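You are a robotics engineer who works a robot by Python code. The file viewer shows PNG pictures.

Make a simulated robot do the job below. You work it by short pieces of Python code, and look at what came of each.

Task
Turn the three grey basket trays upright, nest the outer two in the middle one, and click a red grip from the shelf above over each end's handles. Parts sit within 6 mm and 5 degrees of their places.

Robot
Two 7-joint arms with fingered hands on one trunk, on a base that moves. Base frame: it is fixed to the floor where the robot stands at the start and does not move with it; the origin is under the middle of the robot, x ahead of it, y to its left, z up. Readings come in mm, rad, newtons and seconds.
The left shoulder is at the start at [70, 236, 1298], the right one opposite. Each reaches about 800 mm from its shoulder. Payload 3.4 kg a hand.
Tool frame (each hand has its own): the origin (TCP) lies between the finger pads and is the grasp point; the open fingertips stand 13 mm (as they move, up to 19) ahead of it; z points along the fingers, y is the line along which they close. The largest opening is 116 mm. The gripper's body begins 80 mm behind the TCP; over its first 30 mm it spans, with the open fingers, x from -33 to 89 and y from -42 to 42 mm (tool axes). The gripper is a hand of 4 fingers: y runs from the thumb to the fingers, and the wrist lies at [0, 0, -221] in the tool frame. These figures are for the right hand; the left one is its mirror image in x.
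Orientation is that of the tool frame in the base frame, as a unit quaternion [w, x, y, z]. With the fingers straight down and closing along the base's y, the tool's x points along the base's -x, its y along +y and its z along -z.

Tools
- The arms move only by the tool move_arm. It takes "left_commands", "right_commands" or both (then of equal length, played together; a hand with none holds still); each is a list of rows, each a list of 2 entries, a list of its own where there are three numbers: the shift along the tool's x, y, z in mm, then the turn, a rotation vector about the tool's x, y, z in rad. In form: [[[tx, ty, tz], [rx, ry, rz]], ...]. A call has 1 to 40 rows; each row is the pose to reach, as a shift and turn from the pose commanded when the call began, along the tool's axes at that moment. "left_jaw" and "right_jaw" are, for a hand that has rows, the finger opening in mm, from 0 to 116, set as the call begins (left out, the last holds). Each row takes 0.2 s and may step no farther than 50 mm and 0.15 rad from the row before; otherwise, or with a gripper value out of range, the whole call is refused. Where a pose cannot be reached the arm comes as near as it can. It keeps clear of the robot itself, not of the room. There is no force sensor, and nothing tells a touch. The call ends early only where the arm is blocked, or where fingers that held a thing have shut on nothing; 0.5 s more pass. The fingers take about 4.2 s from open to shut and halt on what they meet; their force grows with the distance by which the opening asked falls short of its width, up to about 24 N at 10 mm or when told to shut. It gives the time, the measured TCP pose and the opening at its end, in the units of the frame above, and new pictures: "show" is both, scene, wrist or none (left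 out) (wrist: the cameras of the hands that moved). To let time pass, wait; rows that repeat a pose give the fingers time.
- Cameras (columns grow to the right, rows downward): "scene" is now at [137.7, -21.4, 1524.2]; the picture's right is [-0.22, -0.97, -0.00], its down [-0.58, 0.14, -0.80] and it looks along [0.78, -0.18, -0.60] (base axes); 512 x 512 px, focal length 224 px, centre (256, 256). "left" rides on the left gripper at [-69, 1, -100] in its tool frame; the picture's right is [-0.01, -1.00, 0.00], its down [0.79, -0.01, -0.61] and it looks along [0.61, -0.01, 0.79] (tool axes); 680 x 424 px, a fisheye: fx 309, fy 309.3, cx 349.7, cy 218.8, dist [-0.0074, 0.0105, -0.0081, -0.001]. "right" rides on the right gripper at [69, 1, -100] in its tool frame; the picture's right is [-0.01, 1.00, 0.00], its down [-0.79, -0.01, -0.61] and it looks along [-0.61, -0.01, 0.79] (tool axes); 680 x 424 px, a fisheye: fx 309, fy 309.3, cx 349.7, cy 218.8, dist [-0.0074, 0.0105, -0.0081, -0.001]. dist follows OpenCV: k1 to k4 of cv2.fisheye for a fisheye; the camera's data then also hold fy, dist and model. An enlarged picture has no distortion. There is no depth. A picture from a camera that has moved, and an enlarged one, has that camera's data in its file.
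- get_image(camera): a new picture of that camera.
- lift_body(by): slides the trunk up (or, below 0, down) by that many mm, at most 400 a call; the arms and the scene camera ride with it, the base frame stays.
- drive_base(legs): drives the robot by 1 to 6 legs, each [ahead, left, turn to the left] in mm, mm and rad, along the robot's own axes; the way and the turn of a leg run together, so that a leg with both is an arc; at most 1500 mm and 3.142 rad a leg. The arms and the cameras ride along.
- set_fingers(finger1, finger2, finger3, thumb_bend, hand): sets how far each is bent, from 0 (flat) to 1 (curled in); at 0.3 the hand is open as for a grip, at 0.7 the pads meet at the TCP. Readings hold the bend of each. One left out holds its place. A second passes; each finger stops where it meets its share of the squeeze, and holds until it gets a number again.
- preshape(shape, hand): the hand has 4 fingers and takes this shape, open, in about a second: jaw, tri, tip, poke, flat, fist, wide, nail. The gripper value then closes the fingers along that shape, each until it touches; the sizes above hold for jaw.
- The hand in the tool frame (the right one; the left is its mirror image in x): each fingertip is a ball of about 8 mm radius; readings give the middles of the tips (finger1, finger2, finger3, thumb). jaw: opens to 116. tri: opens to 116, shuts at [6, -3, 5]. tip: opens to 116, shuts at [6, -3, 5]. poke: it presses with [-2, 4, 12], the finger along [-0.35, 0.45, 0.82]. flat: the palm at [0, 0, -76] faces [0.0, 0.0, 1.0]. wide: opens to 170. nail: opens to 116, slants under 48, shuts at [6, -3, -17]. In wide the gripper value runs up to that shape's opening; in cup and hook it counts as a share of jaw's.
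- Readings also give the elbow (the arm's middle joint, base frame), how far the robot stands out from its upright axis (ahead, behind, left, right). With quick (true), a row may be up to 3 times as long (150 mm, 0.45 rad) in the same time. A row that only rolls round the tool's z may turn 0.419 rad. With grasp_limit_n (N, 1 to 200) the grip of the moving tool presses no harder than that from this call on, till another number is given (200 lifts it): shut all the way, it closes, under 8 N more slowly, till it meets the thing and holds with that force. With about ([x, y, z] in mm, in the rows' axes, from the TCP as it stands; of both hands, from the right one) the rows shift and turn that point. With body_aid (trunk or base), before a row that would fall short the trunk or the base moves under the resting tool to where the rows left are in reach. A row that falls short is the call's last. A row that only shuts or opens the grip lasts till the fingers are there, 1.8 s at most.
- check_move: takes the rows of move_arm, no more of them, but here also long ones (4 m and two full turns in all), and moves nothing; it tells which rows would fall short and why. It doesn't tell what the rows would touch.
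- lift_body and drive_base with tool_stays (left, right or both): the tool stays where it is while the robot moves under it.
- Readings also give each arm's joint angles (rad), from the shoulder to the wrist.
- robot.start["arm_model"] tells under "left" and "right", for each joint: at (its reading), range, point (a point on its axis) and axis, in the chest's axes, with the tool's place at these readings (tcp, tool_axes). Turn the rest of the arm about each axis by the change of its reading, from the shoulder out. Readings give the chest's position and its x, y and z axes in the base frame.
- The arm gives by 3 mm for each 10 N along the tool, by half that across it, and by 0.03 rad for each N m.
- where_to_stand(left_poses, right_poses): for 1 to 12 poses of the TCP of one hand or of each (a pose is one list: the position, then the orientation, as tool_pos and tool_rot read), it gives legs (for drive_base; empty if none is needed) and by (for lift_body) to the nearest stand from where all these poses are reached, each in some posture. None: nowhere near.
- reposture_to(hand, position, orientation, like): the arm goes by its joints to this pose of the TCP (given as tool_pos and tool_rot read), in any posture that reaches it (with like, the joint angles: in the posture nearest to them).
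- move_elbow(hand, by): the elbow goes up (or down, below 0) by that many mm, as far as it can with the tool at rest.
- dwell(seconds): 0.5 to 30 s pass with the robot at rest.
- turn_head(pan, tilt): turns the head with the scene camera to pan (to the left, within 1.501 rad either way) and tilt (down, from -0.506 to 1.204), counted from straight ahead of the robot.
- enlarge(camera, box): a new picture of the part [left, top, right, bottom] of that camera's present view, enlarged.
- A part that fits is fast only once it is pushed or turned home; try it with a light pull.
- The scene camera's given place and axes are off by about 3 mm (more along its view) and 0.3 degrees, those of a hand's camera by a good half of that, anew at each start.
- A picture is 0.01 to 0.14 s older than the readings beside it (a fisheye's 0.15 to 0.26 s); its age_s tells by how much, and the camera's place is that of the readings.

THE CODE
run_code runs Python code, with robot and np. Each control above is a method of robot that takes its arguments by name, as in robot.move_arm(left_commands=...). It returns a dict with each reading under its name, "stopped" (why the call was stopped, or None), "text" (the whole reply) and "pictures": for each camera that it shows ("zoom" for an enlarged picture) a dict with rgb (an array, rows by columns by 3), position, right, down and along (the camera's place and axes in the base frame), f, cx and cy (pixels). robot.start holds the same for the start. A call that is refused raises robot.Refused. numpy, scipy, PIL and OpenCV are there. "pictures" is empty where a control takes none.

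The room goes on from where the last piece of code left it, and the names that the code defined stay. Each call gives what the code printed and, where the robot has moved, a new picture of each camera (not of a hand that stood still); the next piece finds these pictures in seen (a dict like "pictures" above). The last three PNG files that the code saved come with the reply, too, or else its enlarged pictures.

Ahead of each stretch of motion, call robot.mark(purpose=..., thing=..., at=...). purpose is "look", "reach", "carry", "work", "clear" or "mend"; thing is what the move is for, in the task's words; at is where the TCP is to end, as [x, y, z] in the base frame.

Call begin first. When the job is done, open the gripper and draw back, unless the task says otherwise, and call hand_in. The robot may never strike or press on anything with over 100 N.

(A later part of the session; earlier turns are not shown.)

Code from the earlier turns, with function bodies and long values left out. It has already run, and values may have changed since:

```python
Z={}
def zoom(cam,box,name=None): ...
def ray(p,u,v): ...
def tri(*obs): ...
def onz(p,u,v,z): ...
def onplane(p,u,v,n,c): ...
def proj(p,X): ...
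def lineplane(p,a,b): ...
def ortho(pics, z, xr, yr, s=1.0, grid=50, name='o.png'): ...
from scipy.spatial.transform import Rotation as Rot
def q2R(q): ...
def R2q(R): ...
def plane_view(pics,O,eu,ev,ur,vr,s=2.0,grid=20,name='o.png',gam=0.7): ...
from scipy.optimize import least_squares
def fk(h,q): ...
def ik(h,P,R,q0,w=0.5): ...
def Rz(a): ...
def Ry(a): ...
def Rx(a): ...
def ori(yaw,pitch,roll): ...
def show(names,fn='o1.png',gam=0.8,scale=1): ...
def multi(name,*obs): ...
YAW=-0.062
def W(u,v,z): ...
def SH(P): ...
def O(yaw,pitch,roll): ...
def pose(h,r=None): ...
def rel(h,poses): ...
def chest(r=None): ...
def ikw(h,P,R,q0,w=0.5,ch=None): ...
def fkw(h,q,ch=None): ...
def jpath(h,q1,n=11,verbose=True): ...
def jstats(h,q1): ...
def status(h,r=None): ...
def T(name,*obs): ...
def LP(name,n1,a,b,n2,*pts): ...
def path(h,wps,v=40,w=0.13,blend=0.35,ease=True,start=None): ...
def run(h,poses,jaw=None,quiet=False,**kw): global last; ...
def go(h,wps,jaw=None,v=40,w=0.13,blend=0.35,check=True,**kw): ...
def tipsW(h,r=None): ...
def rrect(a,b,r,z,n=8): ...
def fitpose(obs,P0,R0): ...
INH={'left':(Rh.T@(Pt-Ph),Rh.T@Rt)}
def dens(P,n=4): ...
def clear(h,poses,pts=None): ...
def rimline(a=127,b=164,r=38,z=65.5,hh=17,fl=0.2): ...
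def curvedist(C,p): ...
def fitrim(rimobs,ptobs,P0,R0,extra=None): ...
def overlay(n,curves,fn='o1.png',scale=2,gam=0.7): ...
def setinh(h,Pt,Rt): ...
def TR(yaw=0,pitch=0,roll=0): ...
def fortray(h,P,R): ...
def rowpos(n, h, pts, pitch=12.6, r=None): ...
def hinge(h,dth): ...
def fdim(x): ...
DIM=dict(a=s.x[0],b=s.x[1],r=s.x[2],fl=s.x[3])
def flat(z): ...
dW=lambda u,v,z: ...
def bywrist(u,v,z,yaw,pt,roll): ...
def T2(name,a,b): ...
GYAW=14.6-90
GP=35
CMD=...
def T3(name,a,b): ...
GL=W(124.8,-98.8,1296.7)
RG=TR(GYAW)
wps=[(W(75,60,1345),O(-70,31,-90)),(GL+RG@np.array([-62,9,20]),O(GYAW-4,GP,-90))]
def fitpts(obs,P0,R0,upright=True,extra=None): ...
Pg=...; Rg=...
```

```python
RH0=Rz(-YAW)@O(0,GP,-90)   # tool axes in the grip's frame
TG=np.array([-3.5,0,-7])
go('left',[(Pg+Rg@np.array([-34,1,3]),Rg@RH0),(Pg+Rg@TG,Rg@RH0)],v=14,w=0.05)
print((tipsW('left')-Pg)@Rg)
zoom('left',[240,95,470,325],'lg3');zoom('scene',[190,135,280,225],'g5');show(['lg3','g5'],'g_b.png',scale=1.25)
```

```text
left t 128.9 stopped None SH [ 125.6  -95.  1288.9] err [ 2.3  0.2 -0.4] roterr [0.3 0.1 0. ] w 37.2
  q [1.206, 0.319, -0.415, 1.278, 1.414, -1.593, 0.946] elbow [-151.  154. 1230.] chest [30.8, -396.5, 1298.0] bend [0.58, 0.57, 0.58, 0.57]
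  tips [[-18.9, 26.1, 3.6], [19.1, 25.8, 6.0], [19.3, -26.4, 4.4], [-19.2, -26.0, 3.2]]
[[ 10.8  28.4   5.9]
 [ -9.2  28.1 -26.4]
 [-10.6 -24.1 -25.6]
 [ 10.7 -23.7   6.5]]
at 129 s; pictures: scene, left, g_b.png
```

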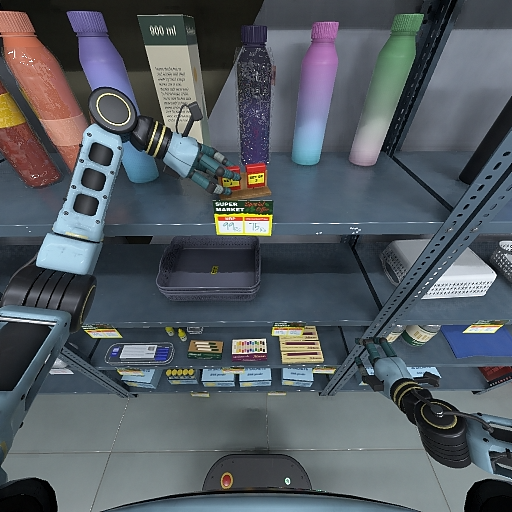

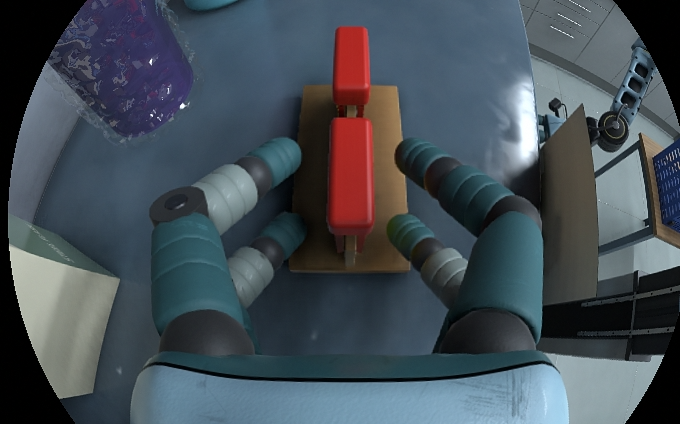

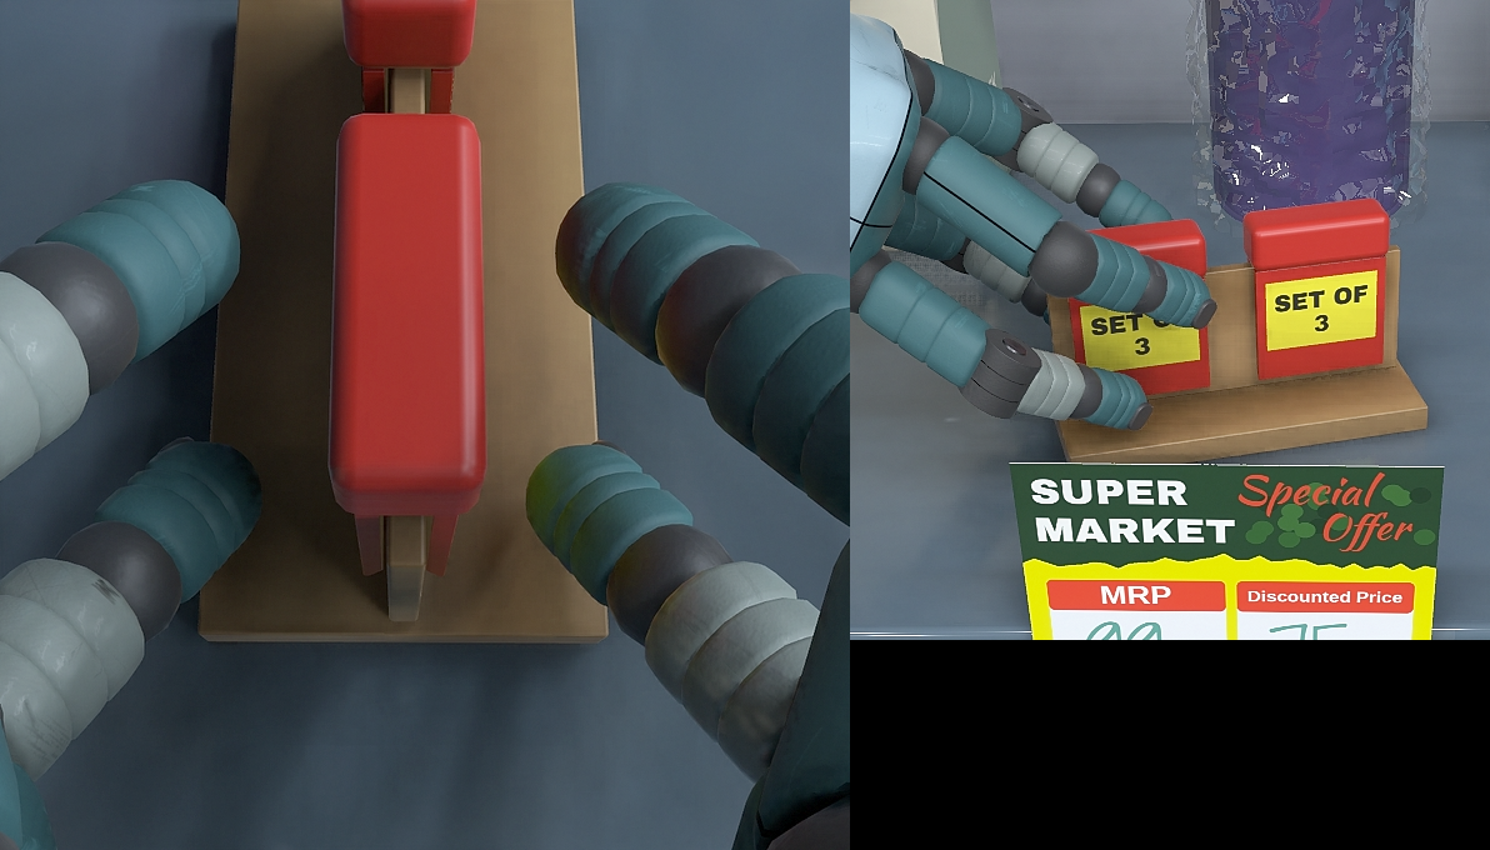

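```python
HT=5.7
Pg2,Rg2=fitpts([('lg3',m,uv,1.25) for m,uv in [((-21,HT,0),(356,518)),((-21,-HT,0),(459,516)),((-21,HT,-36),(363,575)),((-21,-HT,-36),(447,573)),((36.5,HT,0),(362,71)),((36.5,-HT,0),(455,70)),((-28.7,29.3,-40),(198,636)),((-28.7,-29.3,-40),(608,635))]],Pg,Rg)
tt=(tipsW('left')-Pg2)@Rg2;print(tt)
Ph,Rh=CMD['left'];corr=Rg2@np.array([0,-tt[:,1].mean(),np.clip(6.0-tt[[0,3],2].mean(),-3,3)]);print(Rg2.T@corr)
run('left',[(Ph+corr,Rh)]*7,jaw=0)
print((tipsW('left')-Pg2)@Rg2)
zoom('left',[240,95,470,325],'lg4');zoom('scene',[190,135,280,225],'g6');show(['lg4','g6'],'g_a.png',scale=1.25)
```

```text
[ 126.5 -100.9 1295.3] [-74.7  -0.    0. ] res [-0.1 -0.4  0.1 -0.1  0.2  0.3 -0.3  0.5  0.  -0.1 -0.2  0.1  0.3 -0.1 -0.   0.1  0.1  0. ]
[[  8.   26.8   6.9]
 [-12.   26.5 -25.5]
 [-13.7 -25.6 -24.6]
 [  7.6 -25.3   7.5]]
[ 0.  -0.6 -1.2]
left t 130.9 stopped None SH [ 123.5  -94.8 1288. ] err [ 0.8  0.5 -0.1] roterr [0.3 0.1 0. ] w 12.0
  q [1.203, 0.323, -0.414, 1.281, 1.415, -1.593, 0.946] elbow [-153.  156. 1230.] chest [30.8, -396.6, 1298.0] bend [0.67, 0.69, 0.68, 0.65]
  tips [[-19.1, 12.5, 4.4], [19.4, 10.5, 4.1], [18.7, -11.6, 4.0], [-20.0, -13.1, 4.2]]
[[  8.   11.2   5.7]
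 [-14.5   9.3 -25.5]
 [-14.3 -12.8 -24.8]
 [  8.3 -14.4   6.6]]
at 131 s; pictures: scene, left, g_a.png
```

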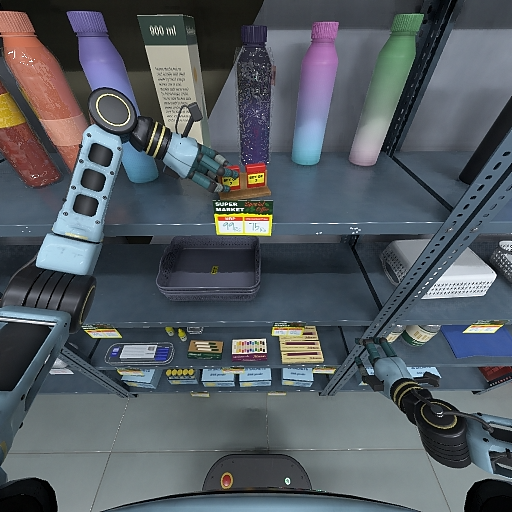

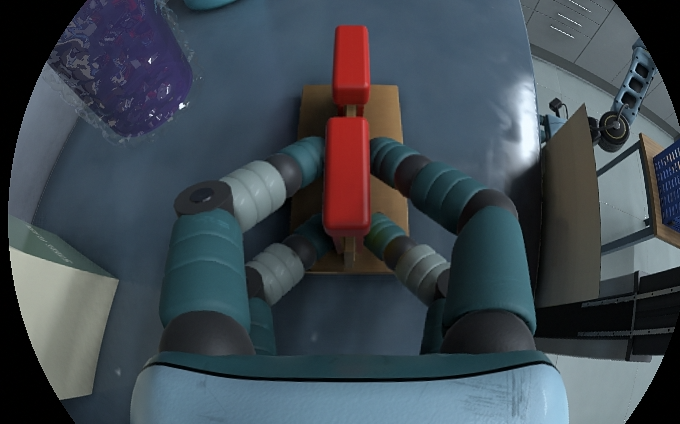

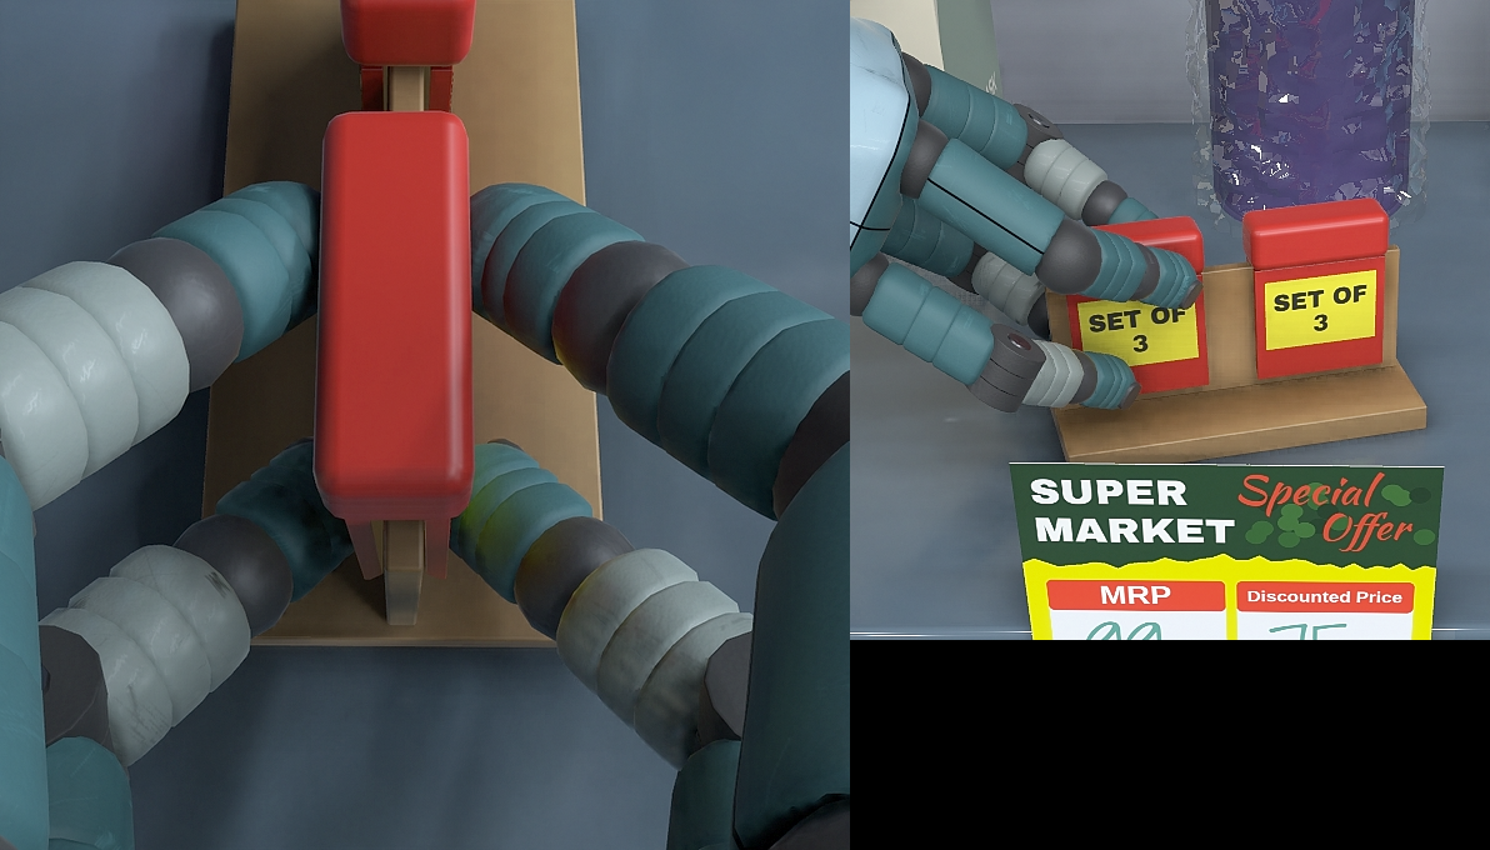

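```python
robot.mark(purpose='carry',thing='red grip',at=[float(x) for x in W(197,-167,1015)])
Ph,Rh=CMD['left']
go('left',[(Ph+Rg2@np.array([0,-0.5,8]),Rh),(Ph+Rg2@np.array([0,-0.5,58]),Rh)],v=9)
zoom('left',[290,105,410,275],'lg5');zoom('scene',[190,115,280,205],'g7');show(['lg5'],'g_a.png',scale=2,gam=0.7);show(['g7'],'g_b.png',scale=2)
```

```text
left t 133.2 stopped None SH [ 124.5  -95.6 1345.8] err [ 2.2 -0.1 -0.3] roterr [0.3 0.1 0. ] w 12.0
  q [1.368, 0.281, -0.41, 1.159, 1.422, -1.658, 0.976] elbow [-142.  144. 1269.] chest [30.9, -396.5, 1298.0] bend [0.67, 0.69, 0.68, 0.65]
  tips [[-19.1, 12.5, 4.4], [19.4, 10.5, 4.1], [18.7, -11.6, 4.0], [-19.1, -12.6, 3.0]]
at 133 s; pictures: scene, left, g_a.png, g_b.png
```

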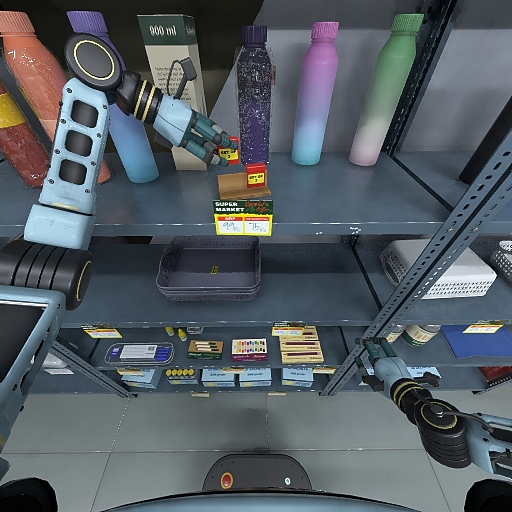

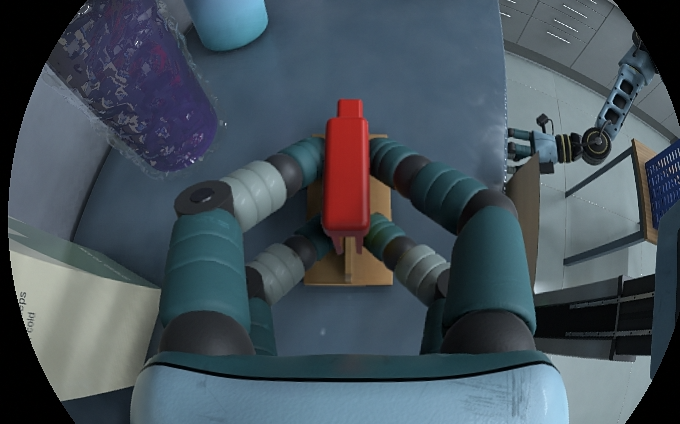

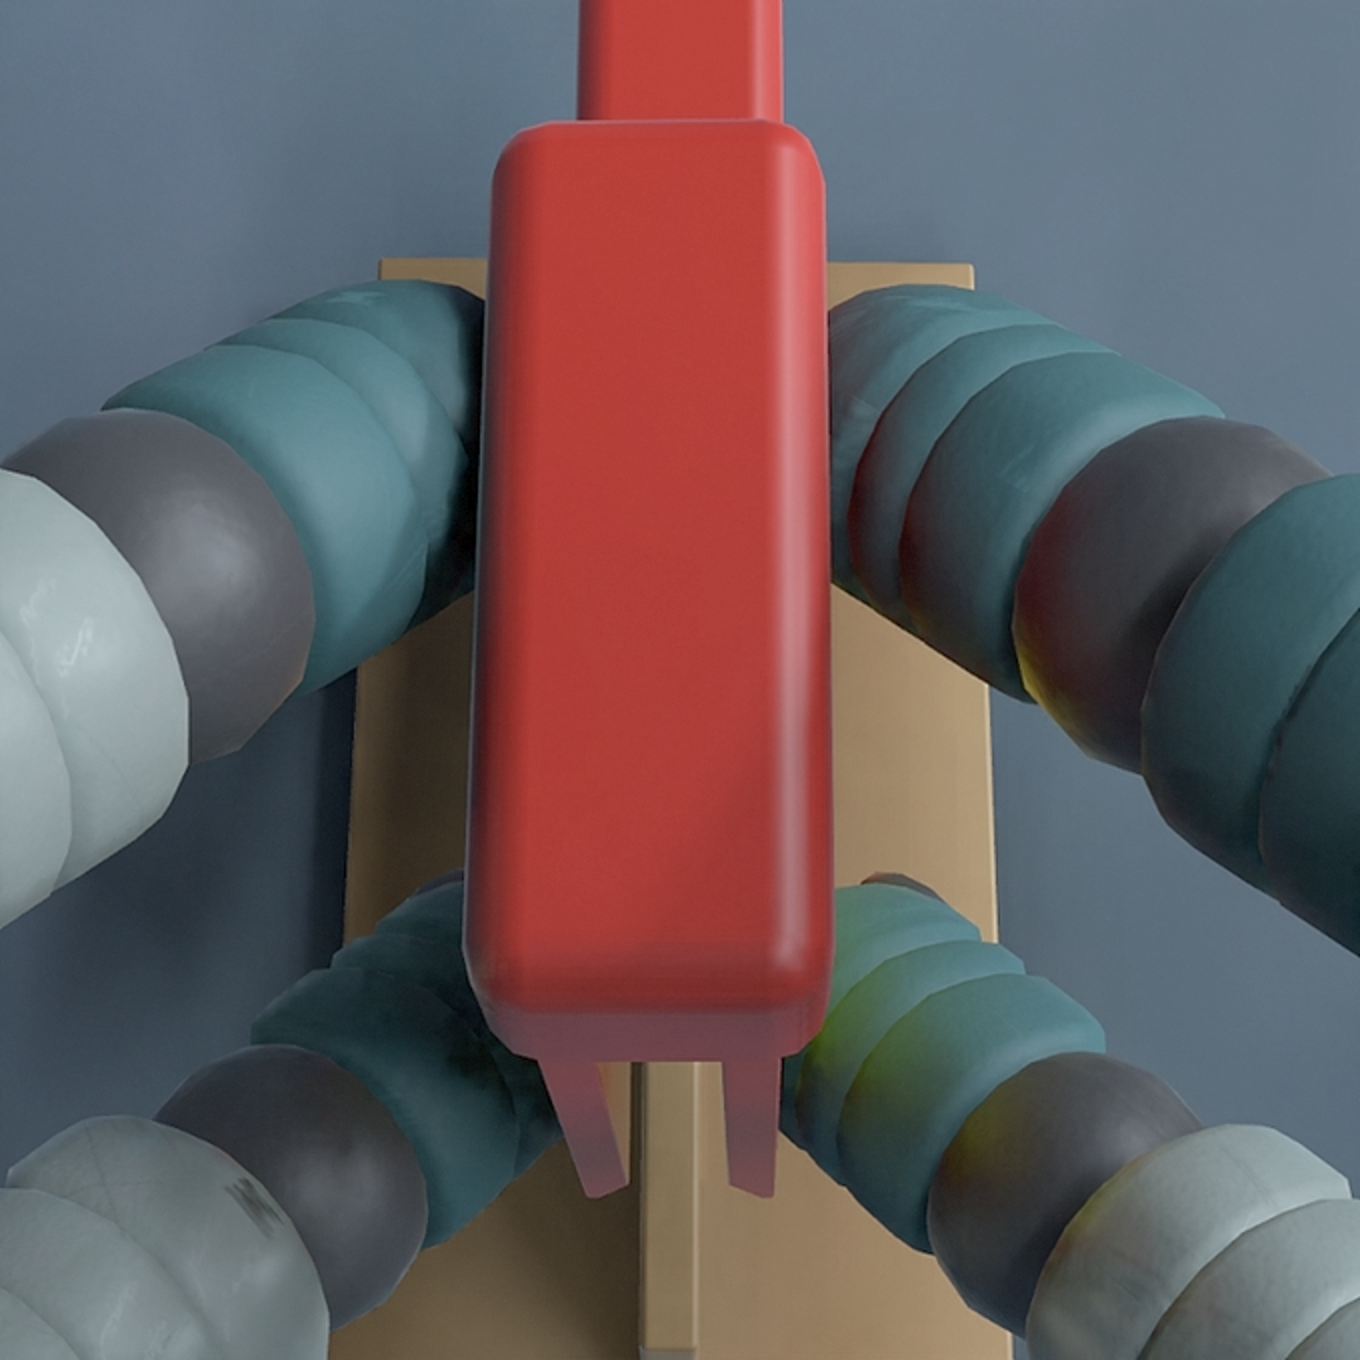

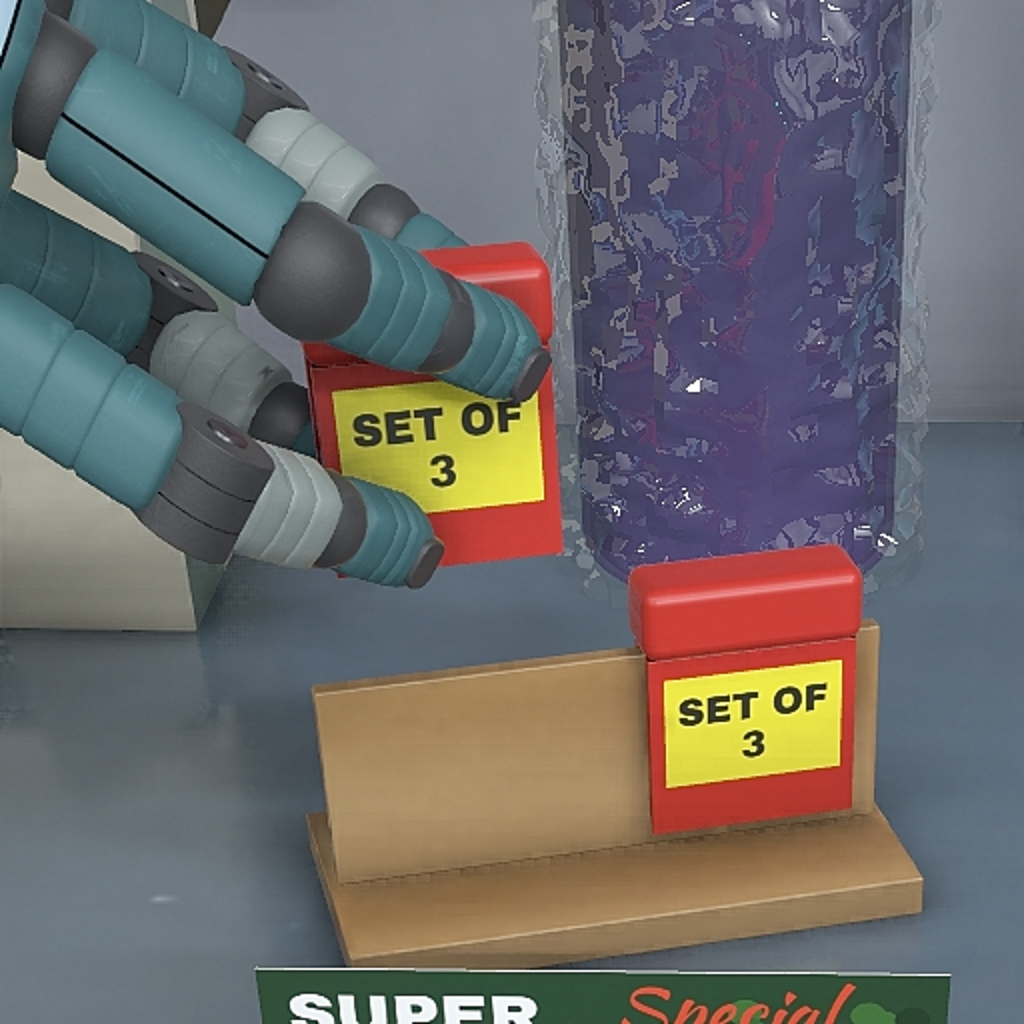

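```python
def fitgrip(n,pts,edges,sc,P0,R0):
    # pts: model/pixel pairs; edges: (side, pixel) on the block's long silhouettes; in-plane pose is kept near the prior
    def f(x):
        R=R0@Rot.from_rotvec(x[3:6]).as_matrix();P=P0+R0@x[:3];k=np.linalg.norm(P-Z[n]['position'])/Z[n]['f']
        o=[(proj(Z[n],P+R@np.array(m,float))[0]-np.array(uv)/sc)*k for m,uv in pts]
        o.append([curvedist(proj(Z[n],P+np.array([[-30,s*x[6],10.5],[30,s*x[6],10.5]])@R.T),np.array(uv)/sc)*k for s,uv in edges])
        o.append([0.5*x[2],40*x[4]])
        return np.concatenate(o)
    s=least_squares(f,[0,0,0,0,0,0,8],x_scale=[1,1,1,.01,.01,.01,1]);print('d',s.x[:3],np.degrees(s.x[3:6]),'half',s.x[6],'res',s.fun.round(1))
    return P0+R0@s.x[:3],R0@Rot.from_rotvec(s.x[3:6]).as_matrix()
Pg3,Rg3=fitgrip('lg5',[((-21,HT,0),(538,1060)),((-21,-HT,0),(781,1060)),((-21,HT,-36),(585,1196)),((-21,-HT,-36),(775,1197))],[(1,(490,220)),(1,(464,900)),(-1,(826,220)),(-1,(834,900))],2,Pg2+[0,0,57],Rg2)
Pm_,Rm_=pose('left');INH['left']=(Rm_.T@(Pg3-Pm_),Rm_.T@Rg3);print(INH['left'][0],SH(Pg3))
Ps,Rs=fitpts([('g7',m,uv,2) for m,uv in [((-21,-HT,0),(309,368)),((21,-HT,-36),(562,553)),((-18,-HT,-4.4),(332,393)),((18,-HT,-26.4),(545,499))]],Pg3,Rg3,upright=False,extra=lambda P,R:[(P-Pg3)@Rg3[:,1],100*R[:,0]@Rg3[:,1],100*R[:,2]@Rg3[:,1]])
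rp=np.array([(262,180),(241,210),(178,315),(160,370),(148,440),(132,500),(150,535),(220,552),(500,552),(780,553),(870,542),(905,505),(911,440),(912,370),(911,300),(905,200),(890,170)])/2
P3,R3=fitrim([('sM4',rp)],[],W(200,-9,897),TR(0,0),flat(897))
HR=P3+R3@np.array([0,-164,84.5])+dW(1,6,0);print(SH(HR))
y3=Rot.from_matrix(Rz(-YAW)@R3).as_euler('ZYX',degrees=True)[0]
pre=fortray('left',HR+dW(-50,0,50),TR(y3))
wps=[(W(-60,-180,1365),O(-55,25,-90)),(W(-70,-215,1200),O(-35,20,-90)),(W(-45,-185,1030),O(-12,28,-90)),pre]
ps=path('left',wps,v=36,w=0.12)
HP=np.array([[x,y,z] for x in(-33,0,33) for y in(-48,0,48) for z in(-123,-80,-35)]+[[x,y,z] for x in(-28,28) for y in(-22,22) for z in(0,13)]+[[x,y,z] for x in(-92,-60) for y in(-20,20) for z in(-125,-85)]+[[x,y,z] for x in(-50,50) for y in(-55,55) for z in(-265,-221,-170)],float)
GPts=np.array([[x,y,z] for x in(-22,22) for y in(-8,8) for z in(-36,14)],float)
print(len(ps),clear('left',ps,np.r_[HP,INH['left'][0]+GPts@INH['left'][1].T]))
print(robot.check_move(left_commands=rel('left',ps+[fortray('left',HR+dW(0,0,42),TR(y3)),fortray('left',HR+dW(0,0,-6),TR(y3))]))['text'][:300])
```

```text
d [ 0.3 -0.1  0. ] [-2.2 -0.2 -0.4] half 8.006881073370106 res [-0.1 -0.1 -0.1 -0.1  0.1  0.1 -0.1  0.1  0.  -0.1 -0.  -0.   0.  -0.1]
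[-8.8  0.4  1.2] [ 126.5 -101.3 1352.3]
[ 126.9 -102.7 1354.7] [-75.1  -0.3  -2.2] res [ 0.3 -0.   0.2 -0.2 -0.2  0.  -0.3  0.2 -0.  -0.   0. ]
tray [199.5  -9.5 896.9] yaw,pitch,roll [-0.6 -0.  -0. ] res [-0.8  0.5 -1.3 -0.7  0.5 -1.4 -1.2  0.4  0.2  0.5  0.7 -0.6 -0.2 -0.7 -1.  -1.4 -0.9 -0.5  0.1 -0.1]
[ 198.8 -167.4  981.4]
21 {'shelf': 128, 'upper': 27, 'tagU': 22, 'tagL': 445, 'tagR': 132, 'postL': 399, 'postR': 294, 'chest': 99, 'postL2': 430, 'postR2': 331, 'tagUL': 362, 'trayM': 29, 'trayM2': 45}
every row is in reach
left fingertips at the last pose, as now bent (base frame): [[717.0, -438.0, 983.0], [695.0, -439.0, 952.0], [694.0, -460.0, 951.0], [715.0, -464.0, 982.0]]
at 133 s; pictures: scene
```

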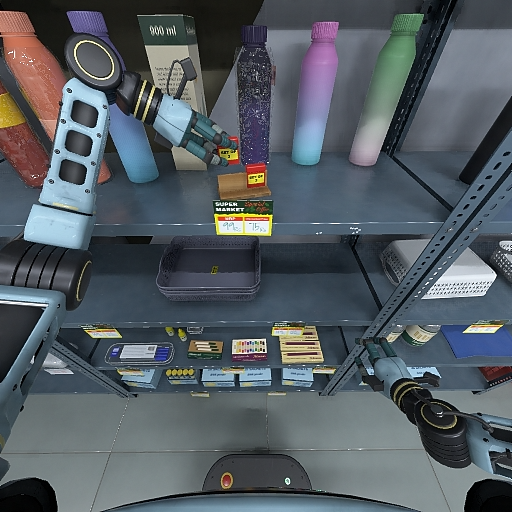

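```python
run('left',path('left',wps,v=34,w=0.11))
zoom('left',[270,20,430,180],'lh1');zoom('left',[270,180,430,340],'lh2');zoom('scene',[205,215,305,315],'sh1')
show(['lh1','lh2'],'g_a.png',scale=1.25,gam=0.6);show(['sh1'],'g_b.png',scale=2,gam=0.6)
```

```text
left t 138.1 stopped None SH [ 143.3 -163.4 1024.8] err [ 0.6  4.2 -0.1] roterr [ 0.   0.1 -0.1] w 12.1
  q [0.761, 0.096, -1.019, 1.459, -0.127, -1.297, 2.595] elbow [-209.   82. 1110.] chest [30.6, -397.4, 1297.9] bend [0.67, 0.69, 0.68, 0.65]
  tips [[-19.1, 12.5, 4.4], [19.4, 10.5, 4.1], [19.0, -10.8, 3.9], [-19.1, -12.6, 3.0]]
at 138 s; pictures: scene, left, g_a.png, g_b.png
```

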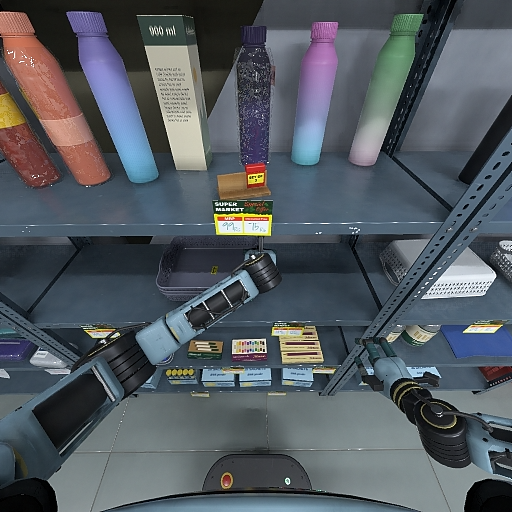

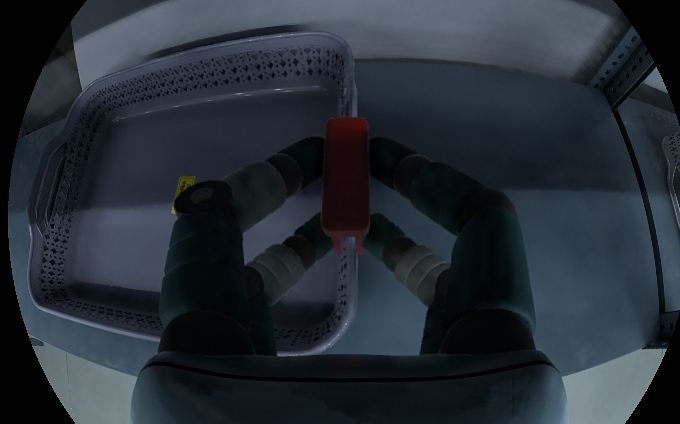

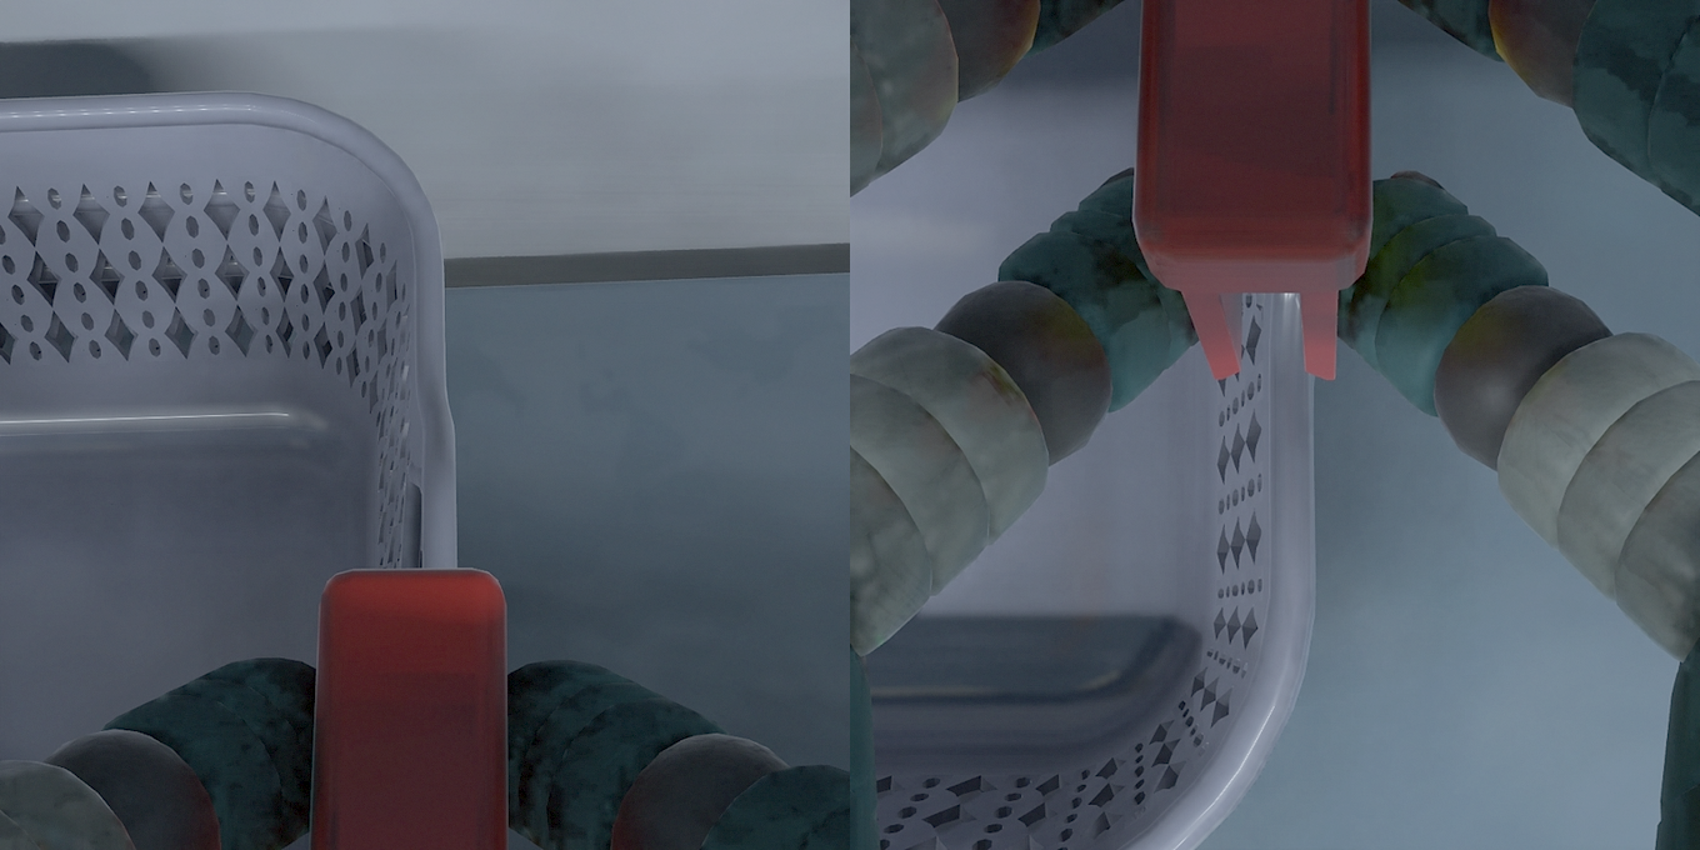

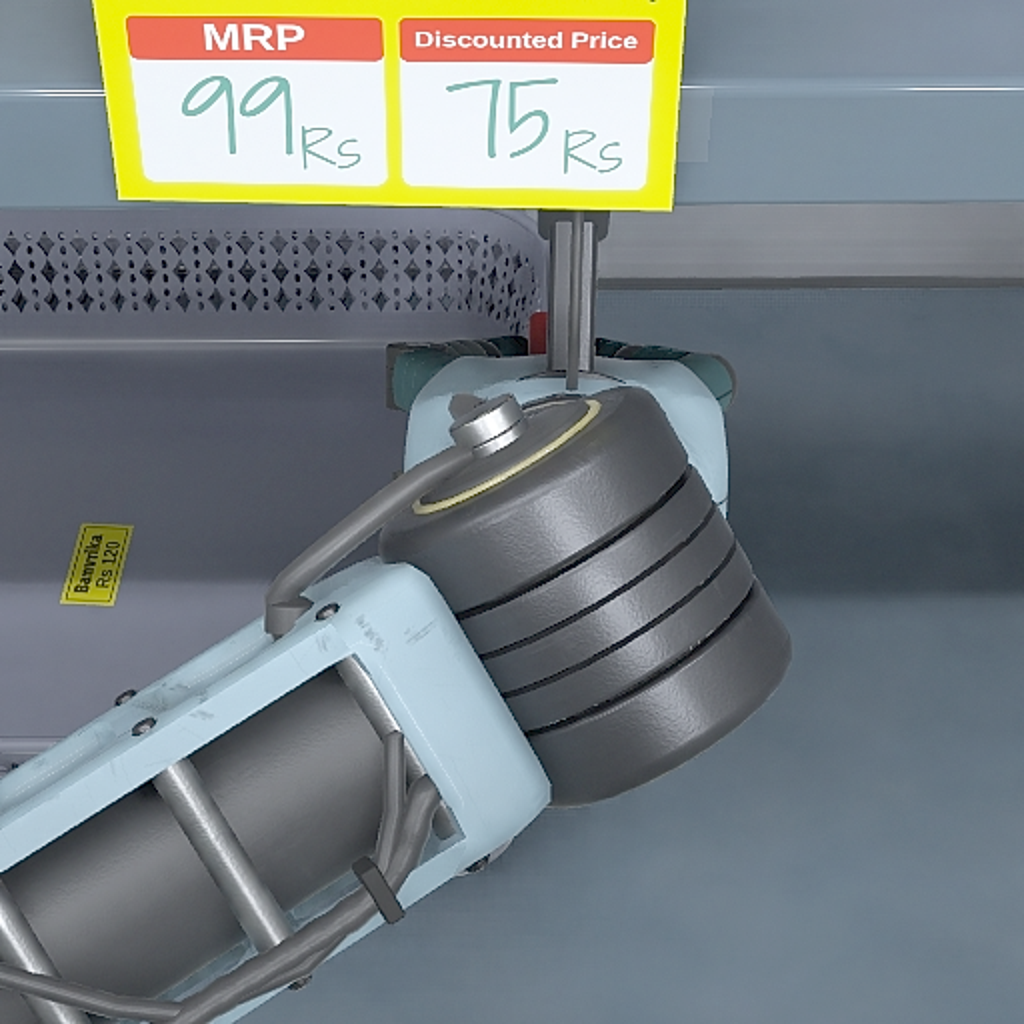

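```python
Z['lh0']=seen['left']
overlay('lh0',[P3+dW(1,6,0)+rimline(**DIM)[::3]@R3.T],'g_c.png',scale=3,gam=0.55)
```

```text
at 138 s; pictures: none, as the robot has not moved
```

View /workdir/runs/start0/g_c.png

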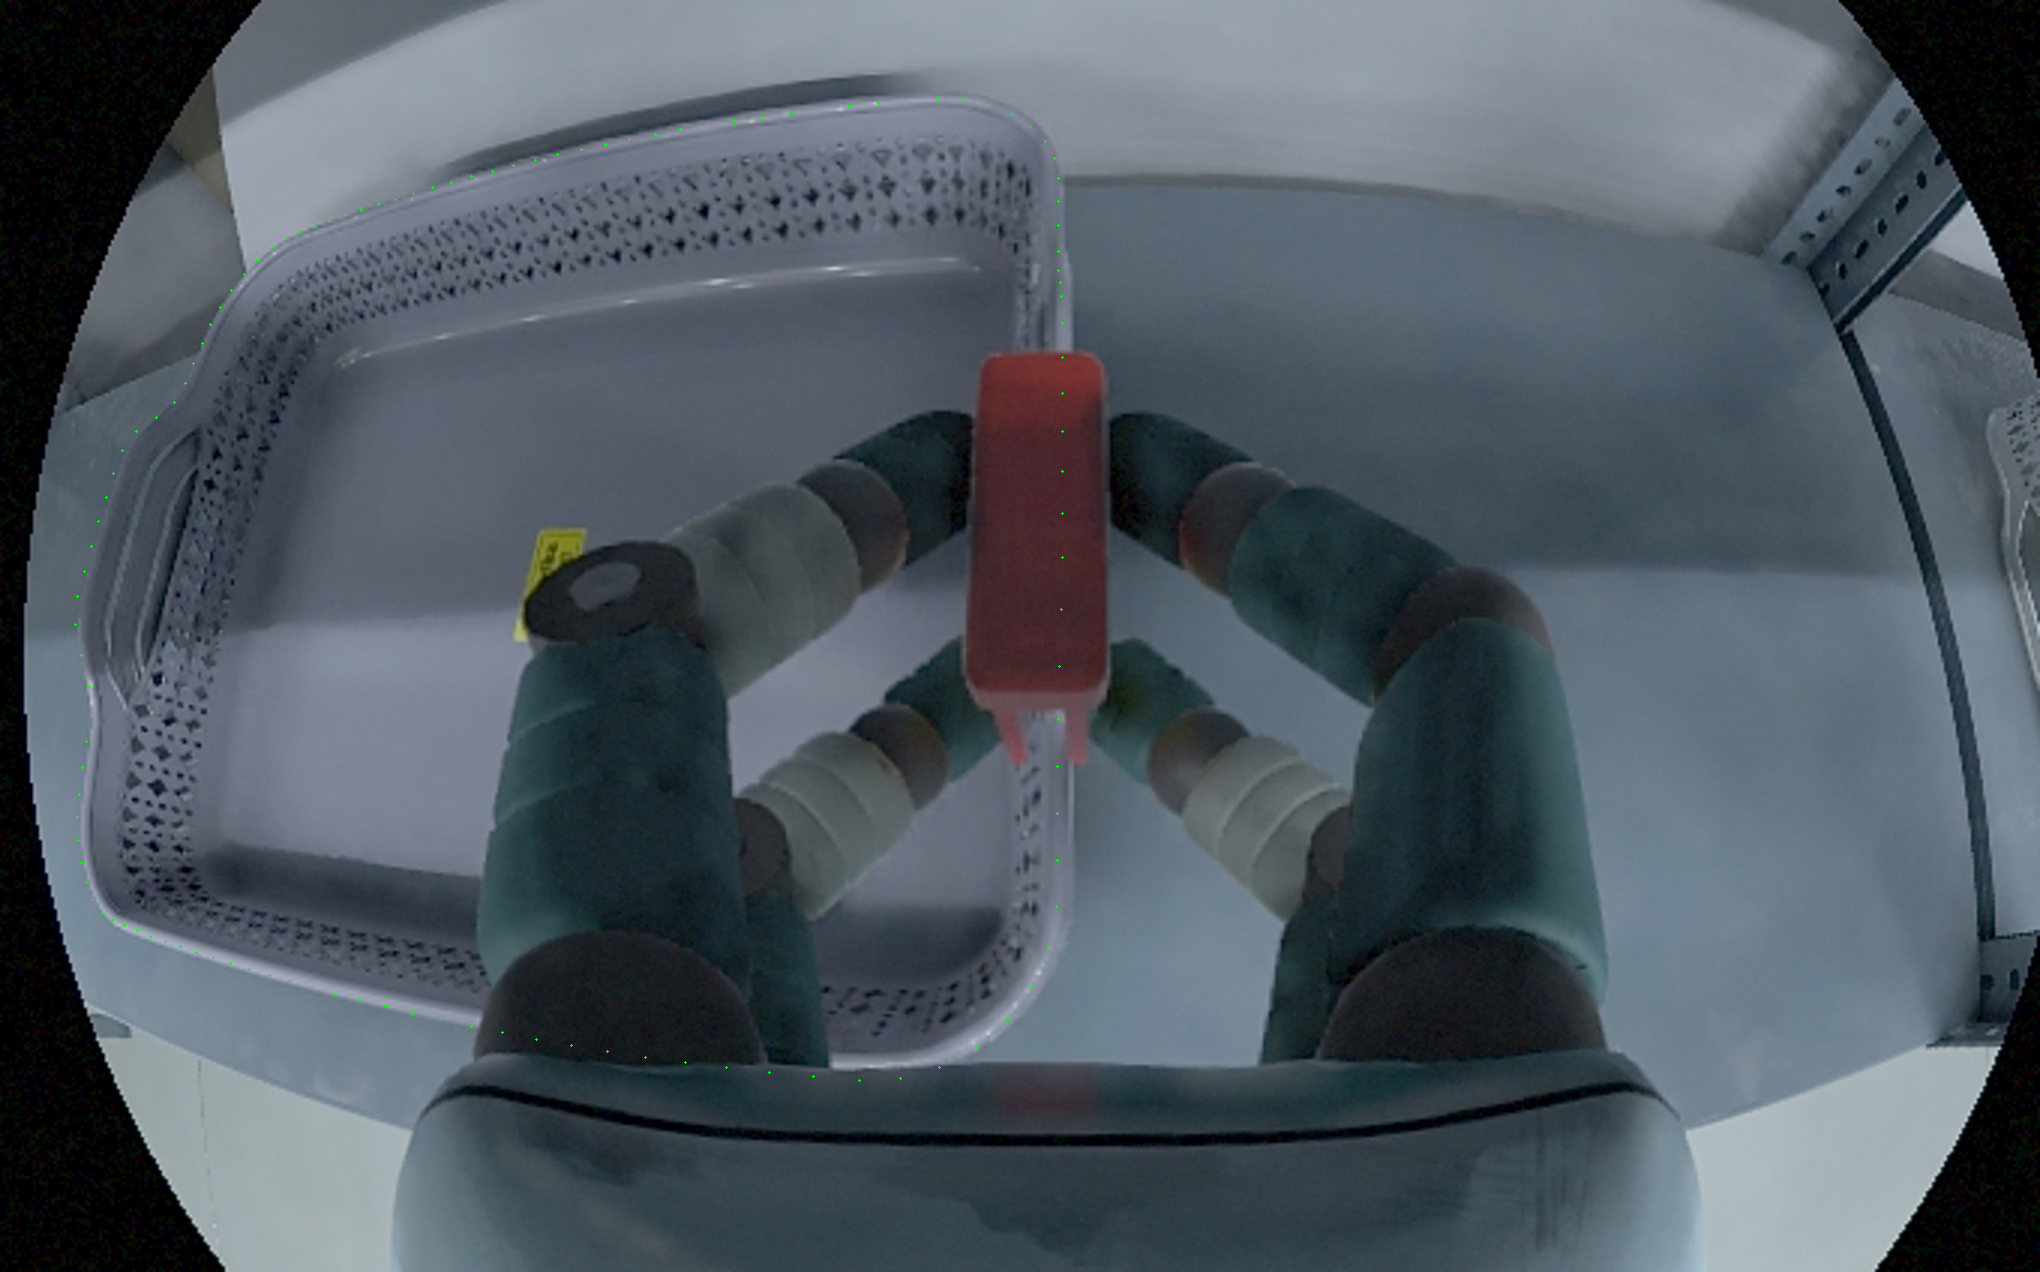

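```python
o0=np.array([(400,206),(600,147),(800,115),(275,256),(215,330),(120,480),(92,600),(92,820),(110,915),(200,953),(330,987),(460,1017)])/3
o1=np.array([(100,113),(230,108),(340,130),(405,190),(428,260),(431,370),(439,470),(440,560)])/1.25
o2=np.array([(436,320),(440,500),(437,640),(410,730),(345,810)])/1.25
Pt,Rt=fitrim([('lh0',o0),('lh1',o1),('lh2',o2)],[],P3+dW(1,6,0),R3)
Pt2,Rt2=fitrim([('lh0',o0),('lh1',o1),('lh2',o2)],[],P3+dW(1,6,0),R3,lambda P,R:[300*R[2,0],300*R[2,1]])
Pm_,Rm_=pose('left');Pgn=Pm_+Rm_@INH['left'][0];Rgn=Rm_@INH['left'][1]
print(proj(Z['lh2'],Pgn+np.array([(-21,HT,0),(-21,-HT,0),(-21,HT,-36),(-21,-HT,-36)])@Rgn.T)*1.25+[850,0])
for P_,R_ in [(Pt,Rt),(Pt2,Rt2)]:
    print('grip in tray',R_.T@(Pgn-P_)-[0,-164,84.5],Rot.from_matrix(R_.T@Rgn).as_euler('ZYX',degrees=True))
    for n,uv,z in [('lh1',(439,470),82.5),('lh1',(440,560),82.5),('lh1',(431,370),65.5),('lh2',(440,500),65.5)]:
        print('   ',R_.T@(onplane(Z[n],uv[0]/1.25,uv[1]/1.25,R_[:,2],R_[:,2]@P_+z)-P_))
```

```text
tray [201.7  -3.6 893.3] yaw,pitch,roll [ 0.1 -0.4 -0.5] res [-0.3  0.9 -0.5  0.   0.2  0.6 -1.3 -0.6  1.1  0.7 -0.1  0.2 -0.2 -0.2  0.5 -0.1 -0.   0.3  0.8  0.6 -0.9 -0.4  0.2  0.6 -1.5]
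tray [201.8  -3.5 893.5] yaw,pitch,roll [ 0.2 -0.1 -0.3] res [-0.4  0.9 -0.3 -0.2 -0.1  0.1 -1.9 -1.3  0.6  0.8  0.1  0.7  0.2  0.2  0.9  0.1  0.   0.3  0.6  0.4 -1.2 -0.8 -0.   0.7 -1.1  0.8 -1.7]
[[1155.3  287.6]
 [1311.   287.5]
 [1194.4  377.5]
 [1313.4  377.6]]
grip in tray [-51.7   3.1  52.3] [-0.8  0.5  0.6]
    [  33.6 -164.4   82.5]
    [  18.2 -164.4   82.5]
    [  67.3 -163.    65.5]
    [ -81.3 -162.6   65.5]
grip in tray [-52.6   3.6  52.4] [-0.9  0.3  0.3]
    [  33.4 -164.3   82.5]
    [  17.9 -164.3   82.5]
    [  67.3 -163.    65.5]
    [ -81.9 -162.3   65.5]
at 138 s; pictures: none, as the robot has not moved
```

```python
def camT(n):
    p=Z[n];R=np.array([p['right'],p['down'],p['along']]).T;U,_,Vt=np.linalg.svd(R);return np.array(p['position']),U@Vt
pc,Rc=camT('lg5');GC=(Rc.T@(Pg3-pc),Rc.T@Rg3)
def gripnow(n):
    pc,Rc=camT(n);return pc+Rc@GC[0],Rc@GC[1]
def relgrip(n,Pt,Rt,side):
    Pg_,Rg_=gripnow(n);d=Rt.T@(Pg_-Pt)-[0,side*164.4,84.5];print('grip vs seat',d,Rot.from_matrix(Rt.T@Rg_).as_euler('ZYX',degrees=True));return d
def aim(n,Pt,Rt,side,off):
    Pg_,Rg_=gripnow(n);Pd=Pt+Rt@(np.array([0,side*164.4,84.5])+off);dR=Rt@Rg_.T;Pc,Rc=CMD['left']
    lever=Rc@INH['left'][0];return (Pc+(Pd-Pg_)+lever-dR@lever,dR@Rc)
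relgrip('lh0',Pt2,Rt2,-1)
tg=aim('lh0',Pt2,Rt2,-1,np.array([0,0,42.]));print(SH(tg[0]),SH(CMD['left'][0]))
go('left',[tg],v=12)
Z['lh0']=robot.get_image(camera='left')['pictures']['left'];zoom('left',[270,20,430,180],'lh1');zoom('left',[270,195,430,355],'lh2')
show(['lh1','lh2'],'h_a.png',scale=1.25,gam=0.6);overlay('lh0',[Pt2+rimline(**DIM)[::3]@Rt2.T],'h_b.png',scale=3,gam=0.55)
```

```text
grip vs seat [-52.8   2.   52.4] [-0.9  0.3  0.3]
[ 195.6 -169.6 1014.6] [ 142.7 -167.6 1024.9]
left t 139.6 stopped None SH [ 197.9 -167.9 1015.9] err [2.3 1.7 1.3] roterr [-0.1  0.2  0. ] w 12.1
  q [0.852, -0.016, -0.979, 1.145, -0.124, -1.129, 2.588] elbow [-194.   52. 1132.] chest [30.9, -397.6, 1297.9] bend [0.67, 0.69, 0.68, 0.65]
  tips [[-19.1, 12.5, 4.4], [19.4, 10.5, 4.1], [19.0, -10.8, 3.9], [-19.1, -12.6, 3.0]]
at 140 s; pictures: scene, left, h_a.png
```

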